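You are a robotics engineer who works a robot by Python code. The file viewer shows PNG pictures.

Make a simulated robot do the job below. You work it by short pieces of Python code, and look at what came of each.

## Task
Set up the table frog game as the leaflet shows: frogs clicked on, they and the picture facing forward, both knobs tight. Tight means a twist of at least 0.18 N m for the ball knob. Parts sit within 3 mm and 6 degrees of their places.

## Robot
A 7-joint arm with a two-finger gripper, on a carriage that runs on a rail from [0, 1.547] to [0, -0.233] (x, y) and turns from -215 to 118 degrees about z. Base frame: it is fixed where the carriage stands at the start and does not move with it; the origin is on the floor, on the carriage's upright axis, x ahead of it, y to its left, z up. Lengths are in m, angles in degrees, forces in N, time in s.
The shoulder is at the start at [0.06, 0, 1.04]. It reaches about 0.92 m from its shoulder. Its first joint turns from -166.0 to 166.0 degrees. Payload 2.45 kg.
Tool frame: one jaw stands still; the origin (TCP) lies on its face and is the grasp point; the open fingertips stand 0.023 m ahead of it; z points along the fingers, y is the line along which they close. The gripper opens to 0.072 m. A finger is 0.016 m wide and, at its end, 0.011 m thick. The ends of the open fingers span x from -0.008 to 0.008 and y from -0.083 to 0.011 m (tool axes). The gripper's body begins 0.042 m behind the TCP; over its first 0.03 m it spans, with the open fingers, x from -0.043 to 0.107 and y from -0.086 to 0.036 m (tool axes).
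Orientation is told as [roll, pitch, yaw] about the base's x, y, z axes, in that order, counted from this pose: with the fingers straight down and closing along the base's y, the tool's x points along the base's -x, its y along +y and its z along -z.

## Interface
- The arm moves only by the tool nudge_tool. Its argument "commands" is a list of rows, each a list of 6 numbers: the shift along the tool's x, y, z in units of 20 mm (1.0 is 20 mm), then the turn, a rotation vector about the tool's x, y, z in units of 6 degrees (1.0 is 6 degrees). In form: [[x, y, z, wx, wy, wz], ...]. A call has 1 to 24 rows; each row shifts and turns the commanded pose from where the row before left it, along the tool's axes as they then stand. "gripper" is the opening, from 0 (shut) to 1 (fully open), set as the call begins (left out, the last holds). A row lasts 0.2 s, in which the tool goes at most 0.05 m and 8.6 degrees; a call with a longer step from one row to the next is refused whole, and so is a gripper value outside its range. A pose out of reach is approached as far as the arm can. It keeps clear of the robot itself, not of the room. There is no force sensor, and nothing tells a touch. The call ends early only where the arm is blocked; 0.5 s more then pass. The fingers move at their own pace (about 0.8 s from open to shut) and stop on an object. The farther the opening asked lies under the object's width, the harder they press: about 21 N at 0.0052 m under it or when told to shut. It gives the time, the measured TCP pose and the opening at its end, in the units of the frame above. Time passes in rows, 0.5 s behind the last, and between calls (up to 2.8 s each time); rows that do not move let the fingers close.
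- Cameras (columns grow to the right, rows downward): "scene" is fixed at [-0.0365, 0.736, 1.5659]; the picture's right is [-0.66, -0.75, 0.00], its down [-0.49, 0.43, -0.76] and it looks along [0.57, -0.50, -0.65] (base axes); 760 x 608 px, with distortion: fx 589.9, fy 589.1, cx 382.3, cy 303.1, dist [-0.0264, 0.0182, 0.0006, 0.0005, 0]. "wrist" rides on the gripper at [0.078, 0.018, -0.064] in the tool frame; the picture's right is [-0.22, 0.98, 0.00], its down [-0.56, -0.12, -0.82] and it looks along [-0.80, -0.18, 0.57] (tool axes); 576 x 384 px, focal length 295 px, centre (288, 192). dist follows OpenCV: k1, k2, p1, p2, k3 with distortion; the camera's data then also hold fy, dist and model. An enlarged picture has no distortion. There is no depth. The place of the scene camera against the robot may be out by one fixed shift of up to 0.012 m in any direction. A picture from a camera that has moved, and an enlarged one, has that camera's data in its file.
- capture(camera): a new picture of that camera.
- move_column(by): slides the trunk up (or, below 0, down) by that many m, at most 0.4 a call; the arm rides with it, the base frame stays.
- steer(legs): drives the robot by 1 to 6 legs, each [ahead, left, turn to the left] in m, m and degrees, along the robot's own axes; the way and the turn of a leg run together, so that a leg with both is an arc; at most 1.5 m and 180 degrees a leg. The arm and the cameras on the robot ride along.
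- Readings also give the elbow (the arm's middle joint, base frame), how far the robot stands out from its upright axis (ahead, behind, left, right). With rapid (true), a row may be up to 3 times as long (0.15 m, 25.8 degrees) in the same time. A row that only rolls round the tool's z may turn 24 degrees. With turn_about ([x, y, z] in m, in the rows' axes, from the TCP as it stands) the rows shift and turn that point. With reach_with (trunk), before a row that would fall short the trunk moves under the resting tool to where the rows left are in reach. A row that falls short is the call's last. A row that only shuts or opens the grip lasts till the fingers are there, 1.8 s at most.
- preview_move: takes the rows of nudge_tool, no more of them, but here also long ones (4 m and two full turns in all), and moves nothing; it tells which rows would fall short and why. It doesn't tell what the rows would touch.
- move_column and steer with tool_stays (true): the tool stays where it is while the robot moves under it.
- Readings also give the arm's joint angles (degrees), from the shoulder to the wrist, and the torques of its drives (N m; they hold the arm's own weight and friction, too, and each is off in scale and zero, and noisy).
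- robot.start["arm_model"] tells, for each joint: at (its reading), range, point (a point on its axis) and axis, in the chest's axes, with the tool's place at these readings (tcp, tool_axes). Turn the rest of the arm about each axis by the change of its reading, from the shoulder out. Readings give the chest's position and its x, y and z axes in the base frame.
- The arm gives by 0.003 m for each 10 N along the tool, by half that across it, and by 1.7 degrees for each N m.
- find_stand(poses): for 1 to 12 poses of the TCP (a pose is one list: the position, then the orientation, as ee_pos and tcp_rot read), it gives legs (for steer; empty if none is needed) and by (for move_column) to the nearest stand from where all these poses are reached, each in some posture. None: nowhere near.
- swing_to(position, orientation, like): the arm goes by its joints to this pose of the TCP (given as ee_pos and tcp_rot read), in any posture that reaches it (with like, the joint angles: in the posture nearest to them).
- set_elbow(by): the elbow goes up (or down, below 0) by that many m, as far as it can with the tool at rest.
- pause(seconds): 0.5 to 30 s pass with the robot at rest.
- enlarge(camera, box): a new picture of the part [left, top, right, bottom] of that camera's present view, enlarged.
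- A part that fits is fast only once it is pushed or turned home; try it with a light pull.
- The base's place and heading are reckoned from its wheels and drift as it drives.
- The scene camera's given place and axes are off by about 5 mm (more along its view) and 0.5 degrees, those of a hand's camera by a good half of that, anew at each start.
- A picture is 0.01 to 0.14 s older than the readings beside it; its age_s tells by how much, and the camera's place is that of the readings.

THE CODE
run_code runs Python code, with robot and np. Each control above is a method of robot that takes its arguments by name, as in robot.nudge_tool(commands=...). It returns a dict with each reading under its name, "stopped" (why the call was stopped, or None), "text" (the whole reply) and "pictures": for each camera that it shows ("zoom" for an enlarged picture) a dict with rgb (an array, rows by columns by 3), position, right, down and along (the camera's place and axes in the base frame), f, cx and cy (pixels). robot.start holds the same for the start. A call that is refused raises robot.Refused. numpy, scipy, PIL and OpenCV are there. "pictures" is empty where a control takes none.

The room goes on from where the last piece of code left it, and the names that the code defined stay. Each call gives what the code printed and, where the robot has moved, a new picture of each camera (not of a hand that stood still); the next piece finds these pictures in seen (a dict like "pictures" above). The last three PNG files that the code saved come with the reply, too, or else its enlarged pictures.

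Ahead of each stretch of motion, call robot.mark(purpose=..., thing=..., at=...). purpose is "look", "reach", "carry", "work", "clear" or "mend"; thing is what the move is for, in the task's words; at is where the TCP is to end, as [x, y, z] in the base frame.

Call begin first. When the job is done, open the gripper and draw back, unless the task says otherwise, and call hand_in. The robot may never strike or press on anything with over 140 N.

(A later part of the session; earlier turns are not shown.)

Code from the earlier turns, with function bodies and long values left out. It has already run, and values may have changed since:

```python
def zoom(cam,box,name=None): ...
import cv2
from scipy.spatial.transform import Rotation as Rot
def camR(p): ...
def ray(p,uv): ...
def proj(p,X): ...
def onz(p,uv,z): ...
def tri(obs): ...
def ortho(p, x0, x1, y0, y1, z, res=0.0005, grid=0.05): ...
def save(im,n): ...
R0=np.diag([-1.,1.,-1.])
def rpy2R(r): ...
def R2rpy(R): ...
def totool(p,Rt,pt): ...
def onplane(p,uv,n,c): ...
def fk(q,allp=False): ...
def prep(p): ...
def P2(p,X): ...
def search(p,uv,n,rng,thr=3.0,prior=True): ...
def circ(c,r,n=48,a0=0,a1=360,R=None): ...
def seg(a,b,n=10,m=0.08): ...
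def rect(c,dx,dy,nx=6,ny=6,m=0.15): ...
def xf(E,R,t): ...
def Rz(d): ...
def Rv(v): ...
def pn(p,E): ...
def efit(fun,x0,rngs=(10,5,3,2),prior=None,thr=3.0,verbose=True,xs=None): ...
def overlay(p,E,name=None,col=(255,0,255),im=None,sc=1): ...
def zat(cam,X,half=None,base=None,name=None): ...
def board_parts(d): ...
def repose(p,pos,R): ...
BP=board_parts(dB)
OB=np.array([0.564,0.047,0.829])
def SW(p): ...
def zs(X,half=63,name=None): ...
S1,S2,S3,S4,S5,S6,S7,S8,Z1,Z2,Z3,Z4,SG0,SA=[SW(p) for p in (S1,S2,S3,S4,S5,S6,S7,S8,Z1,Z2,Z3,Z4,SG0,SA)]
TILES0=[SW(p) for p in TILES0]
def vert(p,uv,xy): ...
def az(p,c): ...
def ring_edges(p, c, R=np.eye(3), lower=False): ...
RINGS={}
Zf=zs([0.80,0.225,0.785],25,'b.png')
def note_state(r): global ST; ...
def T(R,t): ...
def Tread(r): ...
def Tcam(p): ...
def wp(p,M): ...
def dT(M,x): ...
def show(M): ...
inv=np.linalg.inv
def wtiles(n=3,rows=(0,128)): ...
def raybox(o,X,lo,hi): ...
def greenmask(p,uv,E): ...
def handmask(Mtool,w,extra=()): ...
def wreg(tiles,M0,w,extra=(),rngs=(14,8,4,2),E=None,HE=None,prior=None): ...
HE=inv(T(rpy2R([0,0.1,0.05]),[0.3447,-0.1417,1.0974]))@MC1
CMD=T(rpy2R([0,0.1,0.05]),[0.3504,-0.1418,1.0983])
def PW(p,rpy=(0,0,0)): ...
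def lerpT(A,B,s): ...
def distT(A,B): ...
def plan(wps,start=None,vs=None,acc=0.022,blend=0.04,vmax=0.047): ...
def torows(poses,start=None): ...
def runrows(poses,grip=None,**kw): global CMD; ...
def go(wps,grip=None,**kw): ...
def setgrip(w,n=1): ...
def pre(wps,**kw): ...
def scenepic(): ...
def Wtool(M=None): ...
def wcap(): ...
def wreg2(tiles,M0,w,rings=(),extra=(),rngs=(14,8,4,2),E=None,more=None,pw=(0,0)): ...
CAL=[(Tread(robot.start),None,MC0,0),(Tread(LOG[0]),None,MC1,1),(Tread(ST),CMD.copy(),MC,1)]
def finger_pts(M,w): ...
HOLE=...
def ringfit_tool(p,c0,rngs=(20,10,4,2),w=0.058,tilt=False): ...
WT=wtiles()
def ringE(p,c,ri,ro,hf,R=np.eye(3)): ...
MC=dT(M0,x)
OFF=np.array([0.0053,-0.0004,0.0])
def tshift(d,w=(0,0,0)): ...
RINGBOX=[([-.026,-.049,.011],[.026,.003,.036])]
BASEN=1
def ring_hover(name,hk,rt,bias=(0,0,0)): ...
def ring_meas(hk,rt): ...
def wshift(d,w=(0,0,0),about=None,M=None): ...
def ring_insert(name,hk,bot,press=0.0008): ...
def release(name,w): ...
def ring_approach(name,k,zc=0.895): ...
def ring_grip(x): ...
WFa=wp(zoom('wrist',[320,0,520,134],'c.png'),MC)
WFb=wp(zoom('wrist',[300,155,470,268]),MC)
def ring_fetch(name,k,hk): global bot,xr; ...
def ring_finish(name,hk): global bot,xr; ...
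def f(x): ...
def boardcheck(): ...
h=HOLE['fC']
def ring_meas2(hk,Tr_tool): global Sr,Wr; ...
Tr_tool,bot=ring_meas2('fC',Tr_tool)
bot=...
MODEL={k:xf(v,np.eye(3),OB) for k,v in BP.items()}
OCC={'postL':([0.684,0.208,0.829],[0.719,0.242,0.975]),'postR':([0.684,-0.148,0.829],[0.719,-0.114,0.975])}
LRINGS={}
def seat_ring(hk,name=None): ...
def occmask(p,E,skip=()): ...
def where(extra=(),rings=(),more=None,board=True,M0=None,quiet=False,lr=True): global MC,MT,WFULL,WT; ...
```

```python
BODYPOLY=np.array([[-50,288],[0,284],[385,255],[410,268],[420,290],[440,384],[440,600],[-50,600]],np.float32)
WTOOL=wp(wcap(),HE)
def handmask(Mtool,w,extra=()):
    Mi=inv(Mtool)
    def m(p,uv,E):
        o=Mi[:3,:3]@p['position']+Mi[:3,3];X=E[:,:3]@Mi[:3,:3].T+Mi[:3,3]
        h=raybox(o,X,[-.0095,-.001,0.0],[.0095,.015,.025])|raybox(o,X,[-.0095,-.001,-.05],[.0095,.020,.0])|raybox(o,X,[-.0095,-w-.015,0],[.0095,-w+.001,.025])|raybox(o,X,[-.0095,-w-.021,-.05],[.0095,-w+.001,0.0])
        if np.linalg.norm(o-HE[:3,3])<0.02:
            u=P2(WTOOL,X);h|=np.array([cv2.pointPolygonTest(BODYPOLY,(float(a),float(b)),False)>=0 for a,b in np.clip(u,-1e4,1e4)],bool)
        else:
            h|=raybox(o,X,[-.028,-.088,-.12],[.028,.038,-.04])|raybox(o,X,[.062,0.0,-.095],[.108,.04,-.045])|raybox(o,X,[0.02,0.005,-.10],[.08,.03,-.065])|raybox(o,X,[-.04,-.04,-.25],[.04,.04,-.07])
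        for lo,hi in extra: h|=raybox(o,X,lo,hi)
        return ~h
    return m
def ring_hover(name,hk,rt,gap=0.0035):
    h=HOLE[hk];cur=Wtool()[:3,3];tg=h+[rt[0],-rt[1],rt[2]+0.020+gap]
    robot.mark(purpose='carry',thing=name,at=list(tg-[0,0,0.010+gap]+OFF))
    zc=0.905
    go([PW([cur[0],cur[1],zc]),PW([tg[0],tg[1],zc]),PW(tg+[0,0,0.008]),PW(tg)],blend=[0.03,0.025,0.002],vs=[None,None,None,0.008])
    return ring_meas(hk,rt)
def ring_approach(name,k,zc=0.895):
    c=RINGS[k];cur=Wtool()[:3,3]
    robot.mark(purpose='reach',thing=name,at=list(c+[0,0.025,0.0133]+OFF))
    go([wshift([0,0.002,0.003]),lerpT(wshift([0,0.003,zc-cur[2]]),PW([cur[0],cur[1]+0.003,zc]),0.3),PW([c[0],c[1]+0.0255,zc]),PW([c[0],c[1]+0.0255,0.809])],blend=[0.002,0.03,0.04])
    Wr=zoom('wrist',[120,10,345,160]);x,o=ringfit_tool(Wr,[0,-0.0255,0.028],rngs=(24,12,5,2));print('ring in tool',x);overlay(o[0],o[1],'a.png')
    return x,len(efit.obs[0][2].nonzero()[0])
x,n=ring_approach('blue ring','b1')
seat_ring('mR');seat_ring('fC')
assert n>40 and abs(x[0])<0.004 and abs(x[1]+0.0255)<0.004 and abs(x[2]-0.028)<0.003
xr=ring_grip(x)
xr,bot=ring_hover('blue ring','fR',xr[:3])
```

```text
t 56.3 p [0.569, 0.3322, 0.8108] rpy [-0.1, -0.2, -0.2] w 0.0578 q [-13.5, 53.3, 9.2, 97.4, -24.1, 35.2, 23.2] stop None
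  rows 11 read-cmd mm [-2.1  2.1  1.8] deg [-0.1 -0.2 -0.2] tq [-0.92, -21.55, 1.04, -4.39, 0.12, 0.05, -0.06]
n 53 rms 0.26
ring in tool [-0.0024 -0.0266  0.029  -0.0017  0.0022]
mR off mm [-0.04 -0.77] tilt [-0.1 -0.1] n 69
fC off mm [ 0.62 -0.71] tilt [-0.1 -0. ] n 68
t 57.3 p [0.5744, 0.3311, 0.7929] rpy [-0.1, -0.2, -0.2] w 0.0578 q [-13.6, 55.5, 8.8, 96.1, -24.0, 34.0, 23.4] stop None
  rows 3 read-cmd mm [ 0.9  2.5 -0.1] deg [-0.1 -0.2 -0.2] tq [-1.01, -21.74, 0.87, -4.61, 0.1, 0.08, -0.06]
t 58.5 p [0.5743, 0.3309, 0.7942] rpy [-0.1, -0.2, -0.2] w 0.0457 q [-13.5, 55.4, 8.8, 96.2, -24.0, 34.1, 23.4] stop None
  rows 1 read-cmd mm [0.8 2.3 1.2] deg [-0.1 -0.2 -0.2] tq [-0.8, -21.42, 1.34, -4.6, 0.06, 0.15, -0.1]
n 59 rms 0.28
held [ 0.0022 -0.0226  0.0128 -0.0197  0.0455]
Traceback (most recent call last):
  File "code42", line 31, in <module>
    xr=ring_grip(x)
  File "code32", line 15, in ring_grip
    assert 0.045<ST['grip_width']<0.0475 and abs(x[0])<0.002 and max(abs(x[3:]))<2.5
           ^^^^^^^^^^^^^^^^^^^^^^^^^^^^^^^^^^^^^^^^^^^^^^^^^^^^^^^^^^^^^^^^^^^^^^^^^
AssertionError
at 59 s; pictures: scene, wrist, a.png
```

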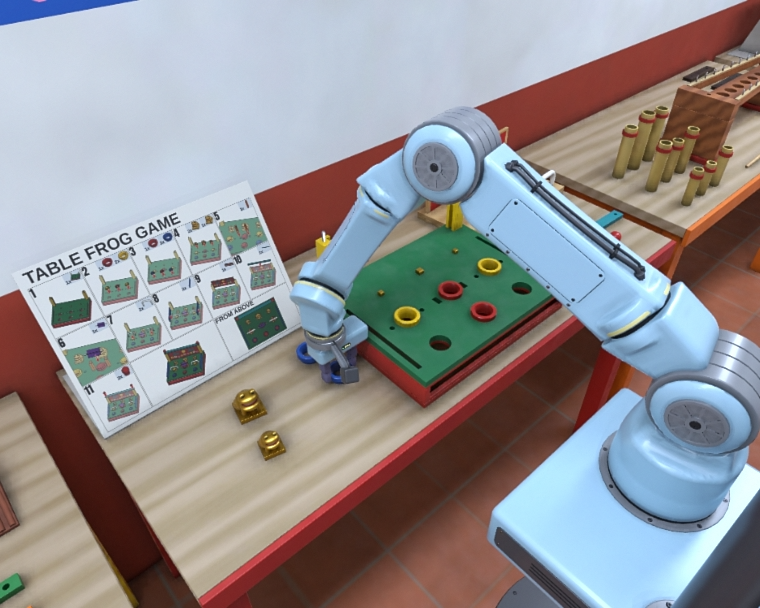

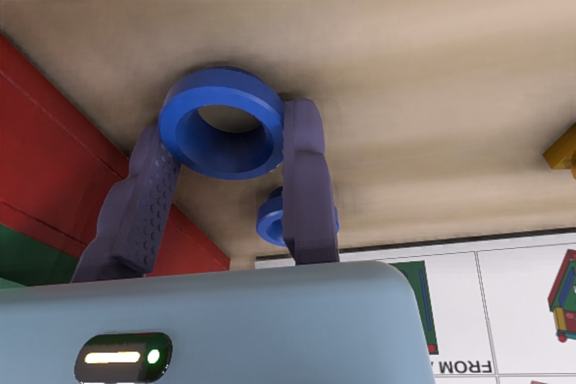

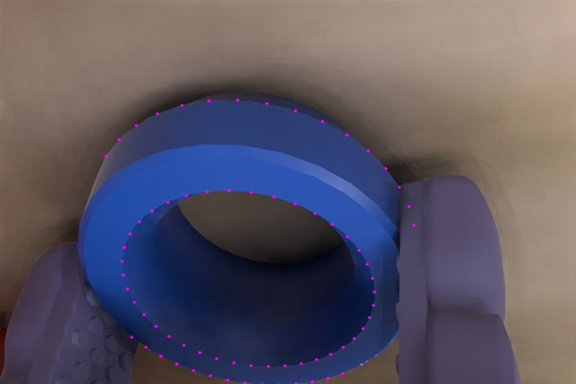

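```python
xr,bot=ring_meas('fR',xr[:3])
```

```text
Traceback (most recent call last):
  File "code30", line 19, in ring_meas
    where(RINGBOX)
    ~~~~~^^^^^^^^^
  File "code40", line 38, in where
    x=efit(mk(WT),x,rngs=(6,3,2),prior=lambda x:np.r_[x[:3]*50,x[3:]*2],verbose=not quiet)
  File "code11", line 62, in efit
    s=least_squares(res,x,x_scale='jac' if xs is None else xs,diff_step=None,max_nfev=30);x=s.x
  File "code11", line 59, in res
    r=np.concatenate(r)
ValueError: need at least one array to concatenate
at 59 s; pictures: 305_zoom.png, 306_zoom.png, 307_zoom.png
```

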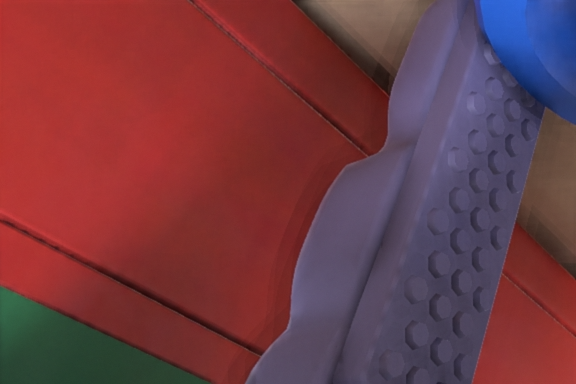

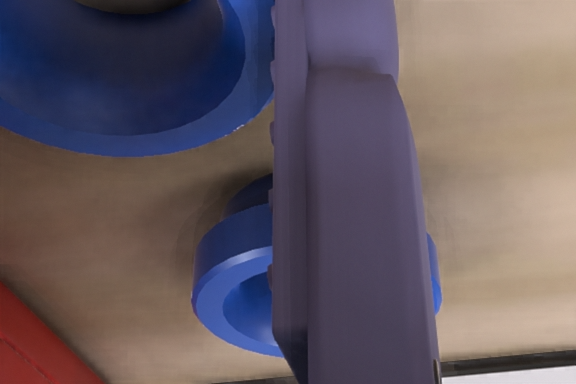

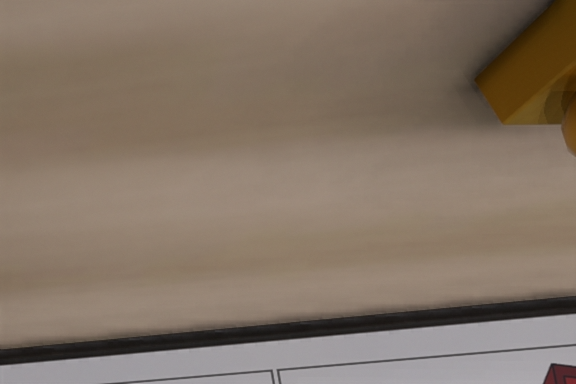

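```python
xr=np.array([0.0022,-0.0226,0.0128,0,0])
xr,bot=ring_hover('blue ring','fR',xr[:3])
print(robot.capture(camera='wrist')['text'])
```

```text
t 61.9 p [0.4668, -0.0457, 0.8668] rpy [-0.1, -0.2, -0.2] w 0.0457 q [34.5, 39.9, 11.7, 117.2, -25.5, 28.2, -15.7] stop None
  rows 15 read-cmd mm [0.3 0.1 1.5] deg [-0.1 -0.2 -0.2] tq [-1.07, -18.03, 0.85, -3.91, 0.05, -0.06, -0.06]
n 187 rms 0.29
tool W [461.82 -46.27 865.41  -0.08  -0.1   -0.08] true-cmd [ 0.62 -0.87  0.11] [-0.08 -0.1  -0.08] sd [0.02 0.02 0.02 0.01 0.01 0.01]
n 61 rms 0.26
ring in tool [ 0.0023 -0.0226  0.0128 -0.0816  0.1576] bottom - hole mm [ 0.52 -0.87  3.66] axis [ 0.001  -0.0001  1.    ]
taken
at 62 s; pictures: scene, wrist, a.png
```

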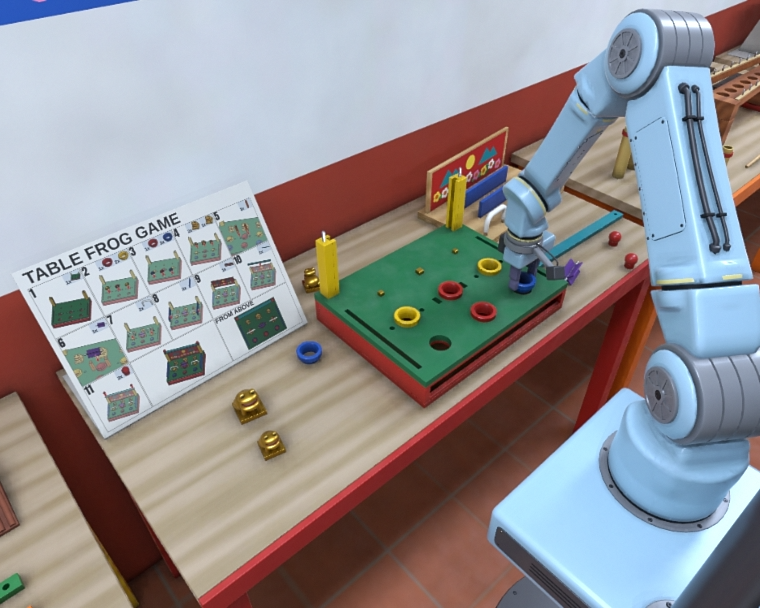

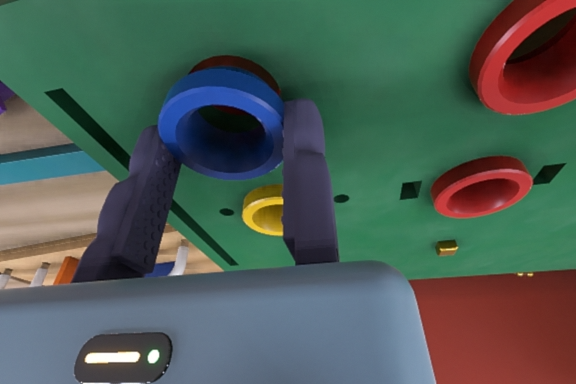

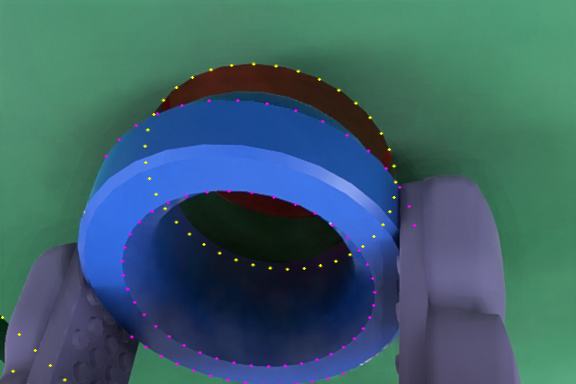

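```python
xr,bot=ring_meas('fR',xr[:3])
for Mr,Mc,Mcam,b in CAL[3:]:
    if Mc is not None:
        t=Mcam@inv(HE);print((t[:3,3]*1000).round(0),'true-cmdB',((t[:3,3]-Mc[:3,3])*1000).round(2),'true-read',((t[:3,3]-Mr[:3,3])*1000).round(2))
```

```text
n 187 rms 0.29
tool W [461.82 -46.27 865.41  -0.08  -0.1   -0.08] true-cmd [ 0.62 -0.87  0.11] [-0.08 -0.1  -0.08] sd [0.02 0.02 0.02 0.01 0.01 0.01]
n 61 rms 0.26
ring in tool [ 0.0023 -0.0226  0.0128 -0.0899  0.1501] bottom - hole mm [ 0.53 -0.87  3.65] axis [ 0.0009 -0.0002  1.    ]
[546.  71. 871.] true-cmdB [-3.87  0.18 -0.63] true-read [-6.57 -0.32  0.17]
[488. 344. 798.] true-cmdB [-5.76  0.95  0.85] true-read [-5.82 -0.46  0.05]
[545.  69. 867.] true-cmdB [-3.42 -0.46 -0.43] true-read [-5.34 -1.05 -1.17]
[544.  70. 852.] true-cmdB [-3.71 -0.27  0.75] true-read [-6.77 -1.11 -1.01]
[518. 442. 808.] true-cmdB [-5.55 -1.64 -1.07] true-read [-6.04 -1.21 -1.17]
[544. -44. 867.] true-cmdB [-4.13  1.   -0.76] true-read [-5.46 -0.7  -0.69]
[544. -45. 853.] true-cmdB [-4.49  0.34  0.25] true-read [-5.47 -1.39  0.63]
[542. 184. 867.] true-cmdB [-5.1  -0.77  0.82] true-read [-6.14 -0.51 -1.92]
[544. 186. 853.] true-cmdB [-4.63 -0.02  1.96] true-read [-4.43 -1.71  0.12]
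[457.  70. 868.] true-cmdB [-5.85  0.36 -0.14] true-read [-5.69 -1.04  0.02]
[458.  70. 857.] true-cmdB [-6.56  0.21  4.53] true-read [-4.8  -0.3  -1.73]
[463.  70. 864.] true-cmdB [-5.08  0.46 -0.27] true-read [-5.93 -1.1  -1.46]
[462.  68. 854.] true-cmdB [-6.36 -1.91  0.06] true-read [-7.91 -3.97 -1.23]
[461.  68. 854.] true-cmdB [-6.51 -1.52  0.31] true-read [-7.86 -3.87 -1.18]
[463.  70. 854.] true-cmdB [-4.94  0.44 -0.23] true-read [-6.3  -1.92 -1.71]
[462. -46. 865.] true-cmdB [-4.68 -0.47  0.11] true-read [-4.98 -0.57 -1.39]
[462. -46. 865.] true-cmdB [-4.68 -0.47  0.11] true-read [-4.98 -0.57 -1.39]
at 62 s; pictures: a.png
```

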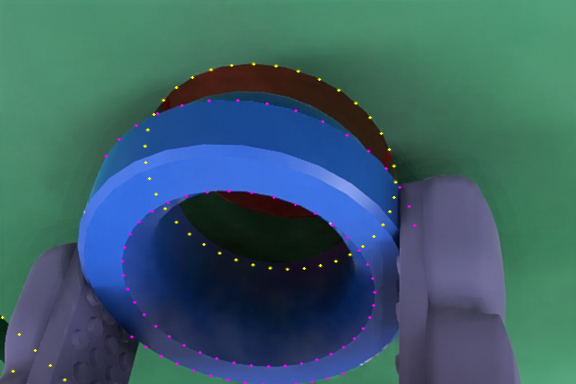

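```python
OFF=np.array([0.0048,0.0,0.0])
def ring_insert(name,hk,bot,press=0.0006):
    e=HOLE[hk]-bot;dev=MT[:3,3]-Wtool()[:3,3]
    e[:2]+=0.4*dev[:2]
    robot.mark(purpose='work',thing=name,at=list(wshift([e[0],e[1],e[2]-0.010])[:3,3]))
    go([wshift([e[0],e[1],e[2]+0.002]),wshift([e[0],e[1],e[2]-0.010-press])],vs=[0.002,0.004],blend=0.001)
    return ring_meas(hk,xr[:3])
def ring_grip(x):
    d=np.array([0.6*x[0],0.7*(x[1]+0.0255)-0.0002,x[2]-0.0130])
    go([tshift([d[0],d[1],0.003]),tshift(d)],vs=[0.004,0.008],blend=0.002)
    setgrip(0.041)
    Wr=zoom('wrist',[130,30,350,180]);x,o=ringfit_tool(Wr,[0,-0.023,0.0132],w=0.046,tilt=True);print('held',x);overlay(o[0],o[1],'a.png')
    assert 0.045<ST['grip_width']<0.0475 and abs(x[0])<0.003 and max(abs(x[3:]))<2.5
    return x
ring_finish('blue ring','fR')
x,n=ring_approach('blue ring','b2')
seat_ring('fR')
assert n>40 and abs(x[0])<0.004 and abs(x[1]+0.0255)<0.004 and abs(x[2]-0.028)<0.003
xr=ring_grip(x)
xr,bot=ring_hover('blue ring','fL',xr[:3])
```

```text
t 63.1 p [0.4676, -0.044, 0.8538] rpy [-0.1, -0.3, -0.1] w 0.0457 q [33.7, 41.4, 10.9, 117.4, -25.5, 26.1, -14.5] stop None
  rows 5 read-cmd mm [1.6 1.1 2.5] deg [-0.1 -0.3 -0.1] tq [-0.9, -15.68, 0.8, -3.17, 0.14, 0.06, -0.05]
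n 164 rms 0.33
tool W [461.57 -44.54 852.49  -0.06  -0.09  -0.05] true-cmd [0.35 0.58 1.23] [-0.06 -0.09 -0.05] sd [0.02 0.02 0.02 0.01 0.01 0.01]
n 61 rms 0.29
ring in tool [ 0.0022 -0.0226  0.0128 -0.0499  0.0987] bottom - hole mm [ 0.34  0.83 -9.32] axis [0.0001 0.0001 1.    ]
t 64.1 p [0.4676, -0.044, 0.8538] rpy [-0.1, -0.2, -0.2] w 0.0576 q [33.7, 41.4, 10.9, 117.3, -25.5, 26.2, -14.6] stop None
  rows 1 read-cmd mm [1.6 1.1 2.5] deg [-0.1 -0.2 -0.2] tq [-0.92, -15.86, 1.15, -3.13, 0.09, -0.09, -0.11]
n 62 rms 0.27
released: top z [ 0.4078  0.4095 10.1533] [-0.0236  0.0703]
t 67.6 p [0.6468, 0.347, 0.8089] rpy [-0.1, -0.2, -0.1] w 0.0576 q [-13.2, 61.2, 9.7, 77.0, -25.8, 49.7, 14.4] stop None
  rows 15 read-cmd mm [-0.1  1.3 -0.1] deg [-0.1 -0.2 -0.1] tq [-0.4, -23.85, 1.18, -5.68, 0.08, 0.0, -0.06]
n 60 rms 0.29
ring in tool [-0.0011 -0.0263  0.0283 -0.0024  0.0019]
fR off mm [0.67 0.27] tilt [-0.3 -0.4] n 33
t 68.5 p [0.6481, 0.3456, 0.7944] rpy [-0.1, -0.2, -0.1] w 0.0576 q [-13.2, 62.9, 9.5, 76.4, -25.6, 48.4, 14.7] stop None
  rows 3 read-cmd mm [0.5 0.6 0.7] deg [-0.1 -0.2 -0.1] tq [-0.72, -23.91, 1.17, -5.61, 0.07, 0.03, -0.06]
t 69.7 p [0.648, 0.3455, 0.7946] rpy [-0.1, -0.3, -0.2] w 0.0455 q [-13.2, 62.8, 9.4, 76.4, -25.6, 48.4, 14.7] stop None
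  rows 1 read-cmd mm [0.4 0.5 0.9] deg [-0.1 -0.3 -0.2] tq [-0.8, -23.54, 1.29, -5.72, 0.06, 0.13, -0.13]
n 53 rms 0.23
held [ 0.0001 -0.0226  0.0128 -0.0879  0.1963]
t 72.4 p [0.464, 0.1846, 0.8652] rpy [-0.1, -0.2, -0.1] w 0.0455 q [1.6, 36.7, 8.3, 126.2, -21.8, 20.6, 15.8] stop None
  rows 12 read-cmd mm [ 0.1 -0.  -0.1] deg [-0.1 -0.2 -0.1] tq [-1.01, -16.37, 0.44, -3.47, 0.13, 0.04, -0.07]
n 153 rms 0.21
tool W [458.51 184.34 863.76  -0.02  -0.06   0.01] true-cmd [-0.58 -0.29 -1.57] [-0.02 -0.06  0.01] sd [0.01 0.02 0.02 0.01 0.01 0.01]
n 57 rms 0.27
ring in tool [ 0.0001 -0.0226  0.0128 -0.0488  0.3222] bottom - hole mm [-0.69 -0.24  1.99] axis [ 0.0046 -0.0005  1.    ]
at 72 s; pictures: scene, wrist, a.png
```

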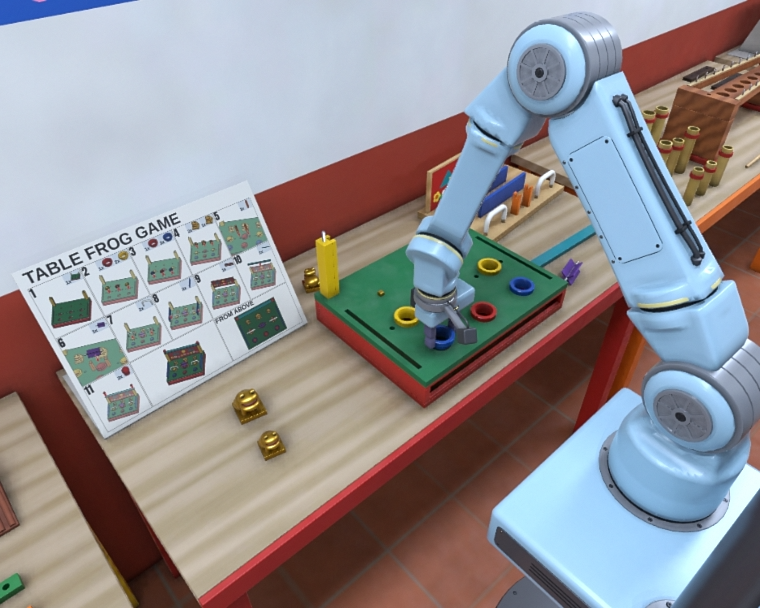

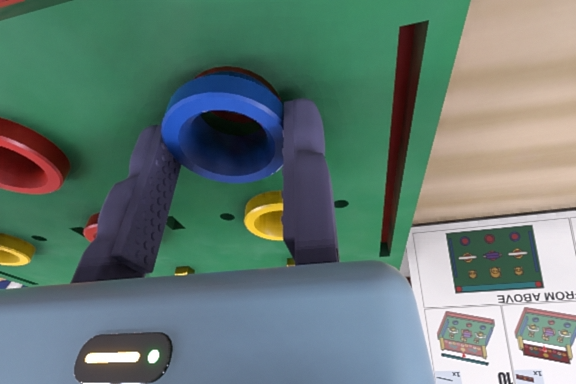

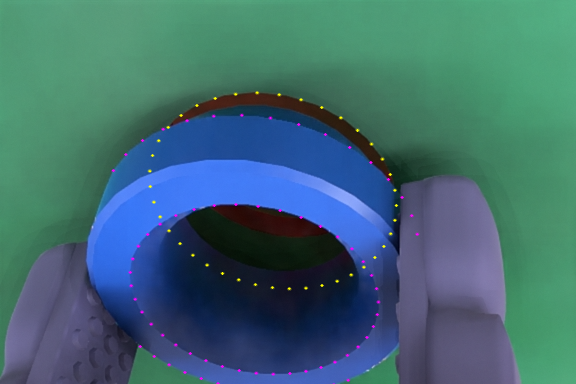

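```python
xr,bot=ring_insert('blue ring','fL',bot,press=0.001)
assert (bot-HOLE['fL'])[2]<-0.008
release('blue ring',0.058)
seat_ring('fL')
p=zoom('wrist',[430,215,556,299],'a.png')
p=zoom('scene',[232,294,292,342],'b.png')
for n,ss,ww in [('small eye L',(254,444),(WFa,(285,299))),('small eye R',(305,423),(WFa,(423,300))),('small corner',(246,561),(WFa,(454,53))),('small corner2',(370,507),(WFa,(147,52)))]:
    pass
print(tri([(Z1,(305,423)),(WFa,(285,299))]),tri([(Z1,(254,444)),(WFa,(423,300))]))
print(tri([(Z1,(246,561)),(WFa,(454,53))]),tri([(Z1,(370,507)),(WFa,(147,52))]))
save(WFb['rgb'],'c.png')
```

```text
t 73.5 p [0.4643, 0.1854, 0.8538] rpy [-0.1, -0.2, -0.2] w 0.0455 q [0.8, 38.3, 7.4, 126.1, -21.7, 18.9, 16.7] stop None
  rows 4 read-cmd mm [-0.   0.6  1.5] deg [-0.1 -0.2 -0.2] tq [-0.26, -16.22, 0.82, -3.05, 0.11, 0.25, -0.11]
n 140 rms 0.20
tool W [459.19 185.04 852.56  -0.03  -0.08  -0.03] true-cmd [-0.36  0.28  0.23] [-0.03 -0.08 -0.03] sd [0.01 0.02 0.02 0.01 0.01 0.01]
n 57 rms 0.27
ring in tool [ 0.0001 -0.0226  0.0128 -0.0398  0.2404] bottom - hole mm [ 0.07  0.41 -9.26] axis [ 0.0029 -0.0002  1.    ]
t 74.0 p [0.4643, 0.1853, 0.8538] rpy [-0.1, -0.2, -0.2] w 0.0576 q [0.8, 38.3, 7.5, 126.1, -21.7, 18.9, 16.7] stop None
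  rows 1 read-cmd mm [-0.   0.5  1.5] deg [-0.1 -0.2 -0.2] tq [-0.95, -16.71, 0.52, -2.98, 0.06, 0.12, -0.09]
fL off mm [ 0.33 -0.17] tilt [-0.1 -0. ] n 49
(array([0.5053, 0.4843, 0.8031]), [0.0001, 0.0001]) (array([0.5087, 0.498 , 0.8028]), [0.0002, 0.0002])
(array([0.5024, 0.5101, 0.7698]), [0.0004, 0.0004]) (array([0.4948, 0.4758, 0.7697]), [0.0004, 0.0004])
at 74 s; pictures: scene, wrist, a.png, b.png, c.png
```

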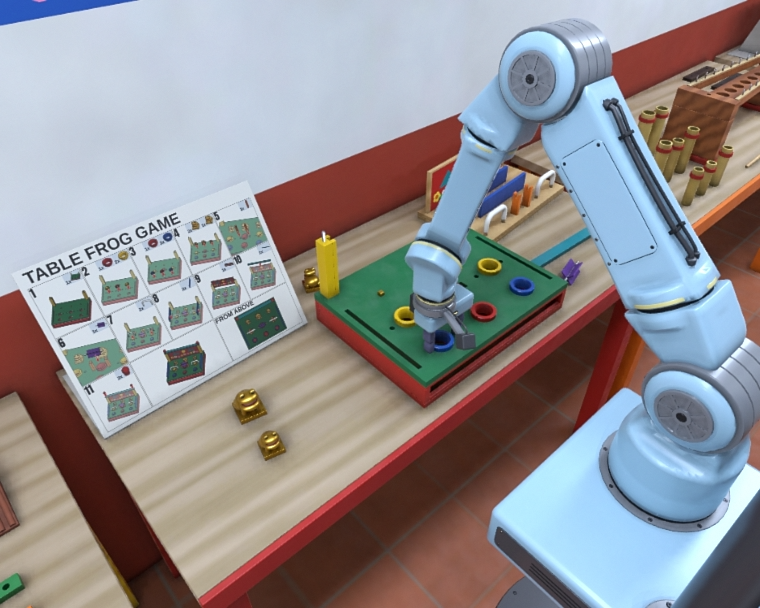

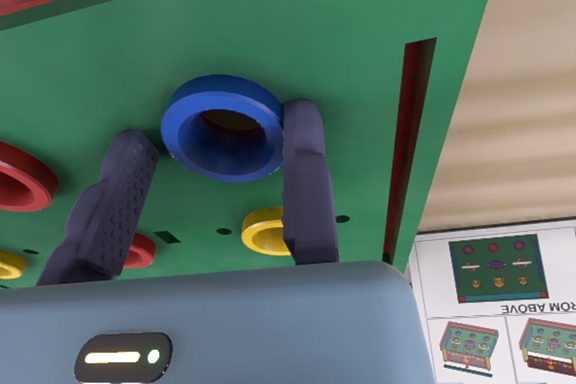

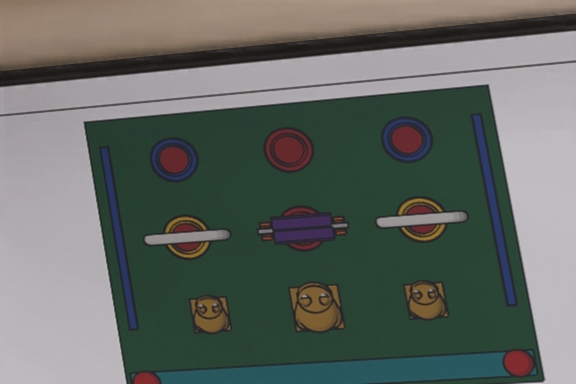

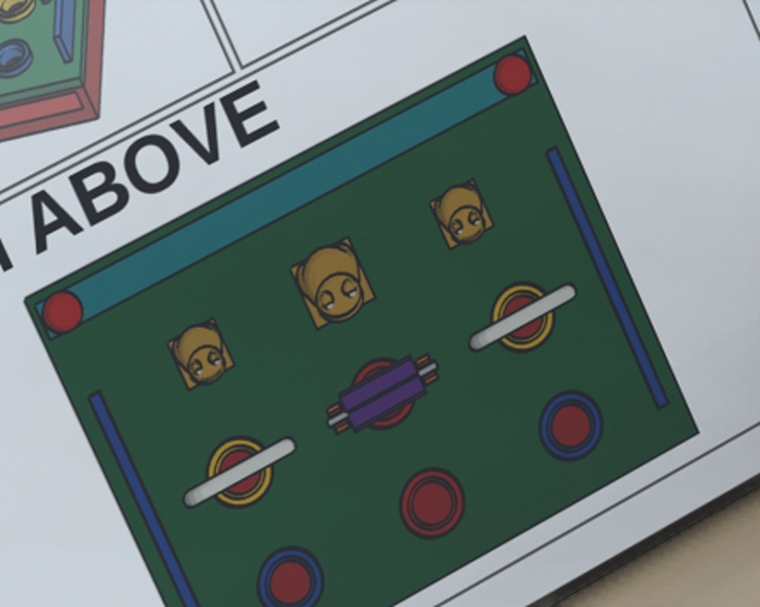

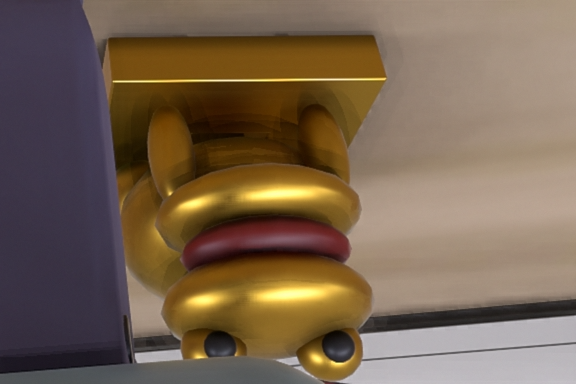

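```python
where(RINGBOX)
def box_edges(lo,hi,n=8):
    lo=np.array(lo,float);hi=np.array(hi,float);E=[]
    for ax in range(3):
        for a in(0,1):
            for b in(0,1):
                p=lo.copy();o=[i for i in range(3) if i!=ax];p[o[0]]=(lo,hi)[a][o[0]];p[o[1]]=(lo,hi)[b][o[1]];q=p.copy();q[ax]=hi[ax];E.append(seg(p,q,n,0))
    return np.vstack(E)
def X4(E,M): return xf(E,M[:3,:3],M[:3,3])
HAND=np.vstack([box_edges([-.023,-.086,-.074],[.023,.030,-.042]),box_edges([-.043,-.04,-.09],[-.023,.01,-.05],5),X4(box_edges([-.015,-.015,-.03],[.015,.015,0.0],5),HE),circ([0,0,-.08],.04,24),circ([0,0,-.1],.04,24)])
print(ST['chest position'],ST['elbow'])
q=np.array(ST['joint angles']);p,R,ps,axs=fk(q,True);ch=np.array(ST['chest position'])-OFF
print(p+ch,MT[:3,3])
S=zs(MT[:3,3]+[0,0,0.12],95)
def sph(p,c,r):
    d=c-p['position'];d/=np.linalg.norm(d);a=np.cross(d,[0,0,1]);a/=np.linalg.norm(a);return circ(c,r,36,R=np.array([a,np.cross(d,a),d]).T)
im=overlay(S,X4(HAND,MT))
wc=ps[5]+ch
im=overlay(S,np.vstack([sph(S,wc,0.04),sph(S,wc-axs[4]*0.08,0.04),sph(S,wc-axs[4]*0.16,0.04),seg(wc-axs[5]*0.07,wc+axs[5]*0.07,15),seg(wc,wc-axs[4]*0.3,30),seg(wc,MT[:3,3],20)]),'a.png',col=(255,0,0),im=im)
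```

```text
n 144 rms 0.20
tool W [459.15 184.99 852.58  -0.01  -0.07  -0.03] true-cmd [-0.4   0.24  0.25] [-0.01 -0.07 -0.03] sd [0.01 0.02 0.02 0.01 0.01 0.01]
[-0.0006, 0.149, 1.0402] [0.3406, 0.1495, 1.3381]
[0.4593 0.1853 0.8533] [0.4591 0.185  0.8526]
at 74 s; pictures: a.png
```

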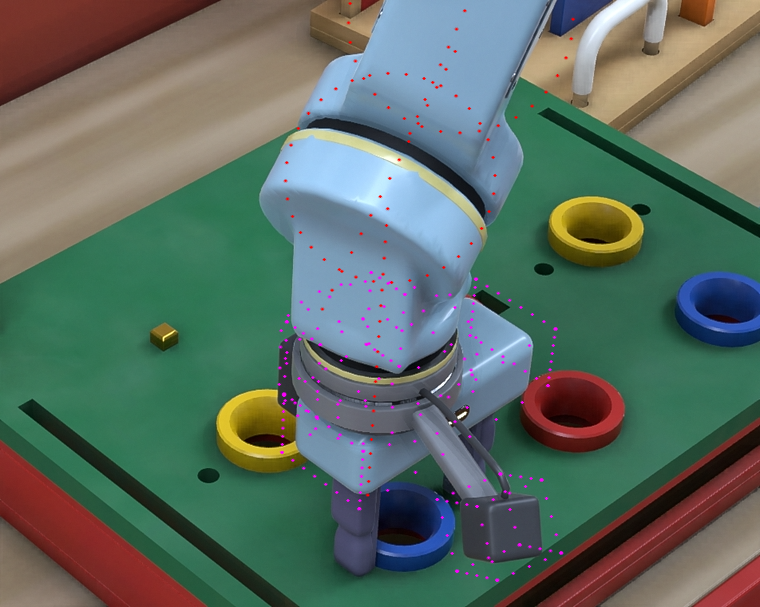

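```python
ZT=0.7605
def topbox(c,yaw,dx,dy,h,p,n=8,R=None):
    """visible edges of a box whose top centre is c"""
    R=Rz(yaw) if R is None else R;d=R.T@(np.array(p['position'])-c);E=[]
    for ax,s in((0,1),(0,-1),(1,1),(1,-1)):
        hf=(dx,dy)[ax]/2;ot=(dy,dx)[ax]/2
        if s*d[ax]>hf:
            for z in(0,-h):
                a=np.zeros(3);a[ax]=s*hf;a[1-ax]=-ot;a[2]=z;b=a.copy();b[1-ax]=ot;E.append(seg(a,b,n,0.1))
    return xf(np.vstack(E),R,np.array(c))
# small frog with two views
def f(x): return [(p,topbox(np.r_[x[:2],x[3]],x[2],x[4],x[4],x[5],p)) for p in(Z1,WFa)]
x=efit(f,[0.5158,0.489,-12.5,0.770,0.0355,0.009],rngs=(10,5,3));print('small',x);FS=x
overlay(WFa,f(x)[1][1],'a.png')
def f(x): return [(p,topbox(np.r_[x[:2],x[3]],x[2],x[4],x[4],x[5],p)) for p in(Z1,WFb)]
x=efit(f,[0.6075,0.474,-10.7,0.770,0.046,0.009],rngs=(10,5,3));print('big',x);FB=x
c=np.array([onz(Zf,u,FS[3]) for u in[(389,207),(457,351),(662,299)]]);print(c,np.linalg.norm(c[0]-c[1]),np.degrees(np.arctan2(*(c[0]-c[1])[1::-1])),np.degrees(np.arctan2(*(c[1]-c[2])[1::-1]))-90)
yw=-19.5;cf=c[1]+Rz(yw)@[FS[4]/2,-FS[4]/2,0]
def f(x): return [(Zf,topbox(np.r_[x[:2],FS[3]],x[2],FS[4],FS[4],FS[5],Zf,12),lambda p,uv,E:uv[:,0]<640)]
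x=efit(f,[cf[0],cf[1],yw],rngs=(10,5,3));print('far',x);FF=x
overlay(Zf,f(x)[0][1],'b.png')
PEG={}
for k,y,s in(('L',0.152,0.010),('C',0.047,0.013),('R',-0.058,0.010)):
    c0=np.array([0.629,y,0.835]);P=min(TILES0,key=lambda t:np.linalg.norm(proj(t,c0)-[380,300]))
    def f(x): return [(P,topbox(np.r_[x[:2],0.829+x[3]],0,x[2],x[2],x[3],P)[np.r_[8:16,24:32]]),(P,np.vstack([seg([x[0]+x[2]/2,x[1]+x[2]/2,0.830],[x[0]+x[2]/2,x[1]+x[2]/2,0.834],4),seg([x[0]-x[2]/2,x[1]-x[2]/2,0.830],[x[0]-x[2]/2,x[1]-x[2]/2,0.834],4)]))]
    x=efit(f,[0.629,y,s,0.006],rngs=(6,3,2),prior=lambda x:[(x[3]-0.006)*1e4]);print(k,x)
pg=zs([0.629,0.1,0.833],28,'c.png')
```

```text
n 63 rms 0.45
small [  0.5164   0.4895 -12.8239   0.769    0.0351   0.01  ]
n 50 rms 0.47
big [  0.6072   0.4737 -11.6127   0.7701   0.0446   0.01  ]
[[0.8343 0.2008 0.769 ]
 [0.8012 0.2128 0.769 ]
 [0.7913 0.1842 0.769 ]] 0.03517841791667748 -19.923672005895778 -19.19898627526237
n 43 rms 0.57
far [  0.8121   0.1905 -19.9831]
n 24 rms 0.11
L [0.629  0.152  0.0097 0.006 ]
n 24 rms 0.12
C [0.6289 0.0471 0.0128 0.006 ]
n 24 rms 0.13
R [ 0.629  -0.0579  0.0097  0.006 ]
at 74 s; pictures: a.png, b.png, c.png
```

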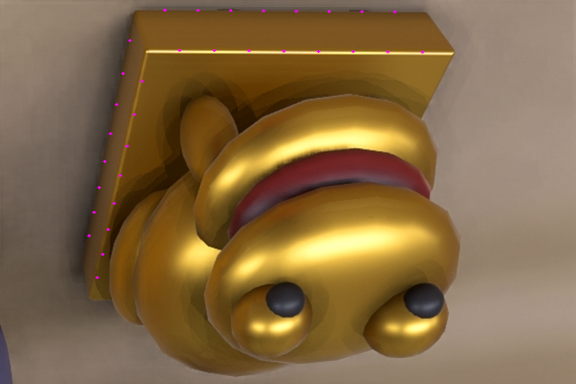

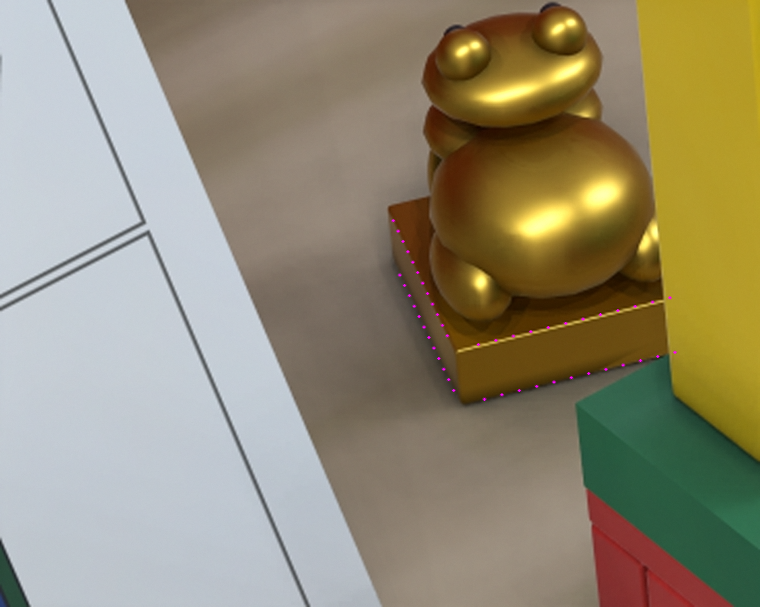

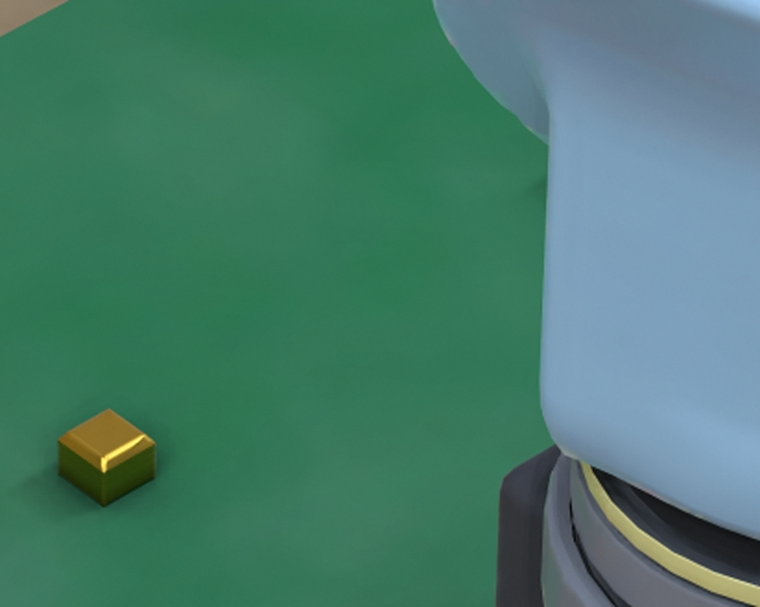

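```python
ZT=0.760
PEG={'L':np.array([0.629,0.152,0.829]),'C':np.array([0.629,0.047,0.829]),'R':np.array([0.629,-0.058,0.829])}
def pegedges(k,p):
    s=0.0128 if k=='C' else 0.0097
    E=topbox(PEG[k]+[0,0,0.006],0,s,s,0.006,p,5);return E[E[:,2]<0.8295]
def frog_edges(p,M,s,n=10,top=True):
    """M: frog frame (origin bottom centre, x to its back)"""
    Mi=inv(M);d=Mi[:3,:3]@p['position']+Mi[:3,3];E=[];hf=s/2;vis={}
    for ax,sg in((0,1),(0,-1),(1,1),(1,-1)):
        vis[ax,sg]=sg*d[ax]>hf+0.004
        a=np.zeros(3);a[ax]=sg*hf;a[1-ax]=-hf;b=a.copy();b[1-ax]=hf
        if vis[ax,sg]:
            E.append(seg(a+[0,0,0.0001],b+[0,0,0.0001],n,0.08))
        elif not (ax==0 and sg*d[0]<-hf):
            E.append(seg(a+[0,0,0.0099],b+[0,0,0.0099],n,0.04)[(slice(0,3) if d[1-ax]<0 else slice(-3,None))])
    for sx in(1,-1):
        for sy in(1,-1):
            if vis[0,sx]!=vis[1,sy]: E.append(seg([sx*(hf-.0001),sy*(hf-.0001),0],[sx*(hf-.0001),sy*(hf-.0001),0.01],5,0.2))
    return np.vstack(E)
def partfit(pics,M0,efn,rngs=(12,6,3,2),pw=(0,0,0,3,3,0),mask=None,names=('a.png','b.png'),thr=3.0):
    Es=[]
    for p in pics:
        E=efn(p,M0)
        if mask is not None: E=E[mask(p,None,X4(E,M0))]
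        Es.append(E)
    pw=np.array(pw,float)
    def f(x):
        M=dT(M0,x);return [(p,X4(E,M)) for p,E in zip(pics,Es) if len(E)]
    x=efit(f,np.zeros(6),rngs=rngs,prior=lambda x:x*(pw+[1,1,1,.001,.001,.001]),thr=thr);M=dT(M0,x)
    print('part',(M[:3,3]*1000).round(2),Rot.from_matrix(M[:3,:3]).as_euler('xyz',degrees=True).round(2),'moved',(x*[1e3,1e3,1e3,1,1,1]).round(2),'sd',(efit.sd*[1e3,1e3,1e3,1,1,1]).round(2))
    for (p,E),nm in zip(f(x),names):
        if nm: overlay(p,E,nm)
    return M
def zw(X,half=70,name=None,M=None):
    M=MC if M is None else M
    return wp(zat('wrist',X,half,wp(WTOOL,M),name),M)
MFS=T(Rz(FS[2]),[FS[0],FS[1],ZT])
G=MFS@T(R0,[0,0.0176+0.0045,0.023+0.0015+0.014])
cur=Wtool()[:3,3]
robot.mark(purpose='reach',thing='small frog',at=list(G[:3,3]+OFF-[0,0,0.014]))
def B(M):
    M=M.copy();M[:3,3]+=OFF;return M
def up(M,dz): return wshift([0,0,dz],M=M)
def atz(M,z): return wshift([0,0,z-M[2,3]],M=M)
go([wshift([0,0.002,0.003]),wshift([0,0.003,0.045]),B(atz(G,0.897)),B(up(G,0.02)),B(G)],grip=0.048,blend=[0.002,0.025,0.04,0.005],vs=[None,None,None,None,0.015]) if False else None
go([wshift([0,0.002,0.003]),wshift([0,0.003,0.045]),B(atz(G,0.897)),B(up(G,0.02)),B(G)],blend=[0.002,0.025,0.04,0.005],vs=[None,None,None,None,0.015])
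seat_ring('fL');seat_ring('fR')
MT=T(Tread(ST)[:3,:3],Wtool()[:3,3]);MC=MT@HE
Wp=zw(MFS[:3,3]+[0,0,0.015],90)
Mf=partfit([Wp],MFS,lambda p,M:frog_edges(p,M,0.0353),rngs=(16,8,4,2),pw=(0,0,300,30,30,3),mask=handmask(MT,ST['grip_width']))
print(inv(MT)@Mf)
Sp=zs(MFS[:3,3]+[0,0,0.02],35);overlay(Sp,finger_pts(MT,ST['grip_width']),'b.png')
```

```text
t 77.2 p [0.5249, 0.5113, 0.7996] rpy [0.2, -0.3, -12.6] w 0.0576 q [-34.9, 58.7, 4.6, 85.1, -17.6, 42.2, 44.5] stop None
  rows 14 read-cmd mm [-1.2  0.3  1.1] deg [ 0.13 -0.34  0.22] tq [-0.92, -22.79, 0.53, -5.07, 0.11, 0.09, -0.06]
fL off mm [ 0.37 -0.12] tilt [-0.2 -0. ] n 68
Traceback (most recent call last):
  File "code50", line 48, in <module>
    seat_ring('fL');seat_ring('fR')
                    ~~~~~~~~~^^^^^^
  File "code40", line 7, in seat_ring
    x=efit(lambda x:[(p,ring_edges(p,np.r_[x[:2],h[2]+0.010],Rv([x[2],x[3],0])))],np.r_[h[:2],0,0],rngs=(14,8,4,2),verbose=False)
  File "code11", line 62, in efit
    s=least_squares(res,x,x_scale='jac' if xs is None else xs,diff_step=None,max_nfev=30);x=s.x
  File "code11", line 59, in res
    r=np.concatenate(r)
ValueError: need at least one array to concatenate
at 77 s; pictures: scene, wrist, 378_zoom.png, 379_zoom.png
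```

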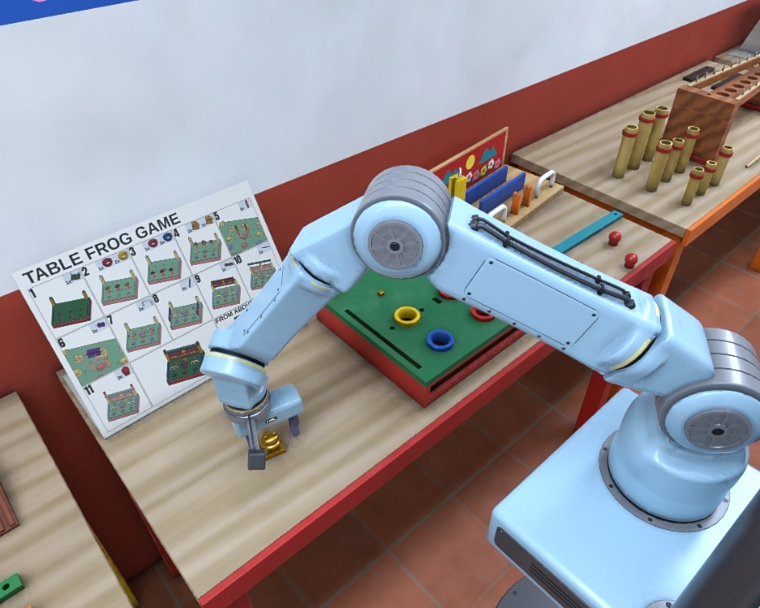

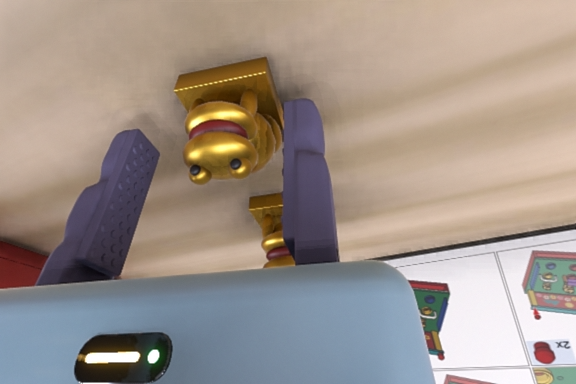

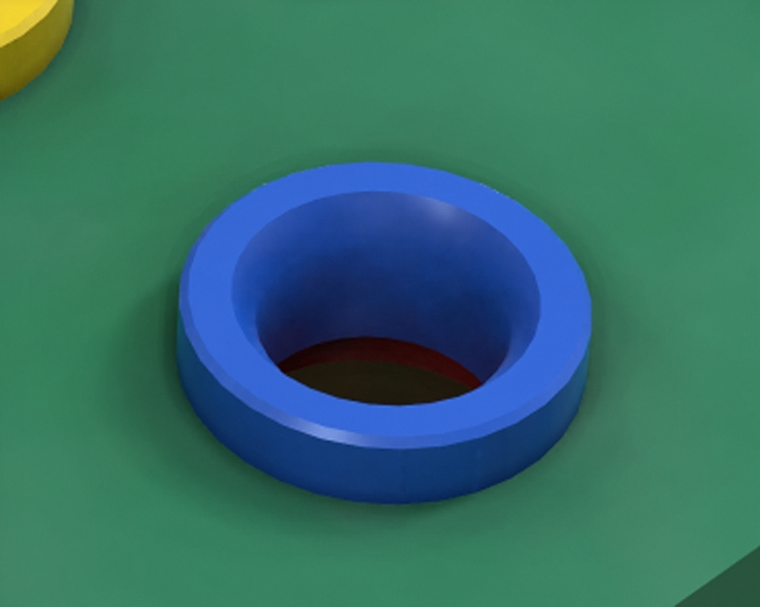

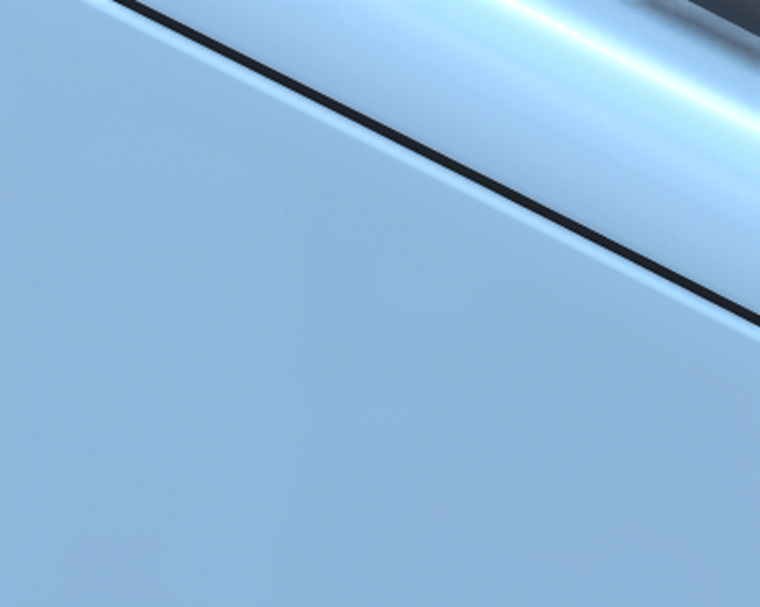

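```python
def guess():
    global MT,MC
    MT=T(Tread(ST)[:3,:3],0.7*Wtool()[:3,3]+0.3*Wtool(Tread(ST))[:3,3]);MC=MT@HE;return MT
guess()
Wp=zw(MFS[:3,3]+[0,0,0.015],90)
Mf=partfit([Wp],MFS,lambda p,M:frog_edges(p,M,0.0353),rngs=(16,8,4,2),pw=(0,0,300,30,30,3),mask=handmask(MT,ST['grip_width']))
print(inv(MT)@Mf)
Sp=zs(MFS[:3,3]+[0,0,0.02],35);overlay(Sp,np.vstack([finger_pts(MT,ST['grip_width']),X4(frog_edges(Sp,MFS,0.0353),MFS)]),'b.png')
```

```text
n 16 rms 0.34
part [516.94 489.73 759.11] [ -0.     0.   -12.79] moved [ 0.51  0.26 -0.89  0.    0.    0.03] sd [0.04 0.04 0.1  0.01 0.01 0.1 ]
[[-1.     -0.0034 -0.0052 -0.0005]
 [-0.0034  1.      0.0035 -0.0219]
 [ 0.0052  0.0035 -1.      0.0396]
 [ 0.      0.      0.      1.    ]]
at 77 s; pictures: a.png, b.png
```

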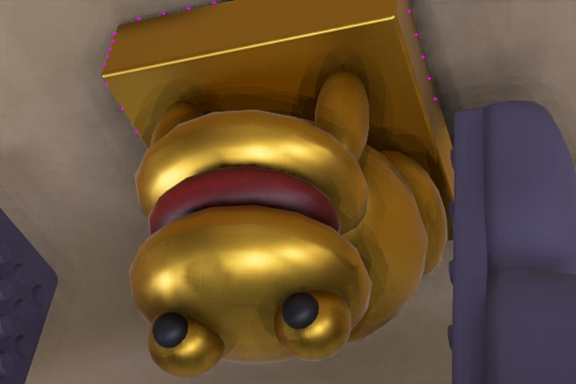

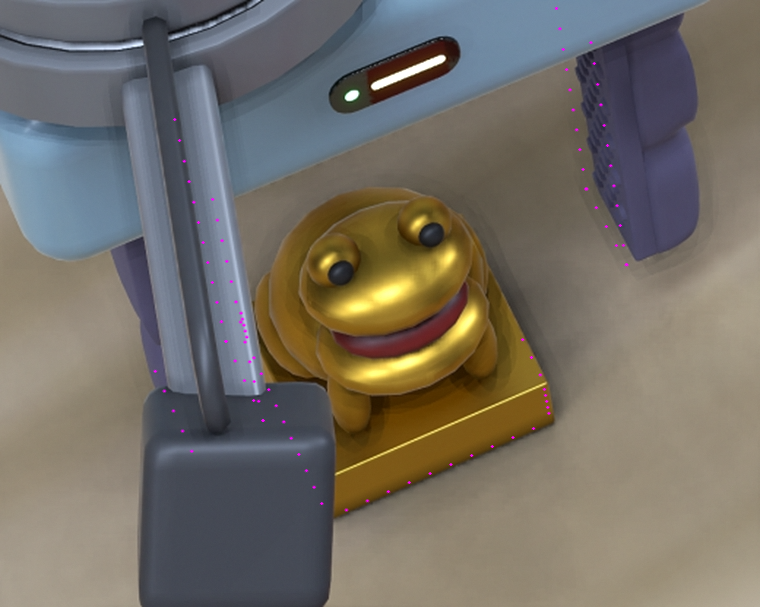

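```python
go([tshift([-0.0003,-0.0024,0.008]),tshift([-0.0003,-0.0024,0.0150])],vs=[0.006,0.005],blend=0.003,grip=0.045)
setgrip(0.029)
guess()
Mf=MT@T(R0,[0,-0.017,0.0245])
Wp=zw(Mf[:3,3]+[0,0,0.010],95)
Mf=partfit([Wp],Mf,lambda p,M:frog_edges(p,M,0.0356),rngs=(16,8,4,2),pw=(0,0,300,30,30,3),mask=handmask(MT,ST['grip_width']))
FT=inv(MT)@Mf;print(FT)
```

```text
t 78.2 p [0.5273, 0.5092, 0.785] rpy [0.2, -0.3, -12.6] w 0.045 q [-34.8, 60.2, 4.5, 84.8, -17.3, 40.6, 44.9] stop None
  rows 3 read-cmd mm [1.4 0.6 1.5] deg [ 0.13 -0.34  0.22] tq [-0.51, -22.52, 0.56, -5.31, 0.08, 0.19, -0.14]
t 79.4 p [0.526, 0.5081, 0.7842] rpy [0.3, -0.3, -12.6] w 0.0356 q [-34.9, 60.2, 4.5, 84.9, -17.2, 40.5, 44.9] stop None
  rows 1 read-cmd mm [ 0.1 -0.5  0.7] deg [ 0.23 -0.36  0.22] tq [-1.3, -22.72, 0.96, -5.04, 0.12, 0.16, -0.06]
n 18 rms 0.36
part [517.3  490.96 758.98] [  0.3  -0.3 -12.7] moved [-0.28 -1.   -0.14  0.   -0.   -0.1 ] sd [0.05 0.06 0.1  0.01 0.01 0.1 ]
[[-1.     -0.0018  0.      0.0001]
 [-0.0018  1.      0.     -0.018 ]
 [-0.      0.     -1.      0.0246]
 [ 0.      0.      0.      1.    ]]
at 79 s; pictures: scene, wrist, a.png
```

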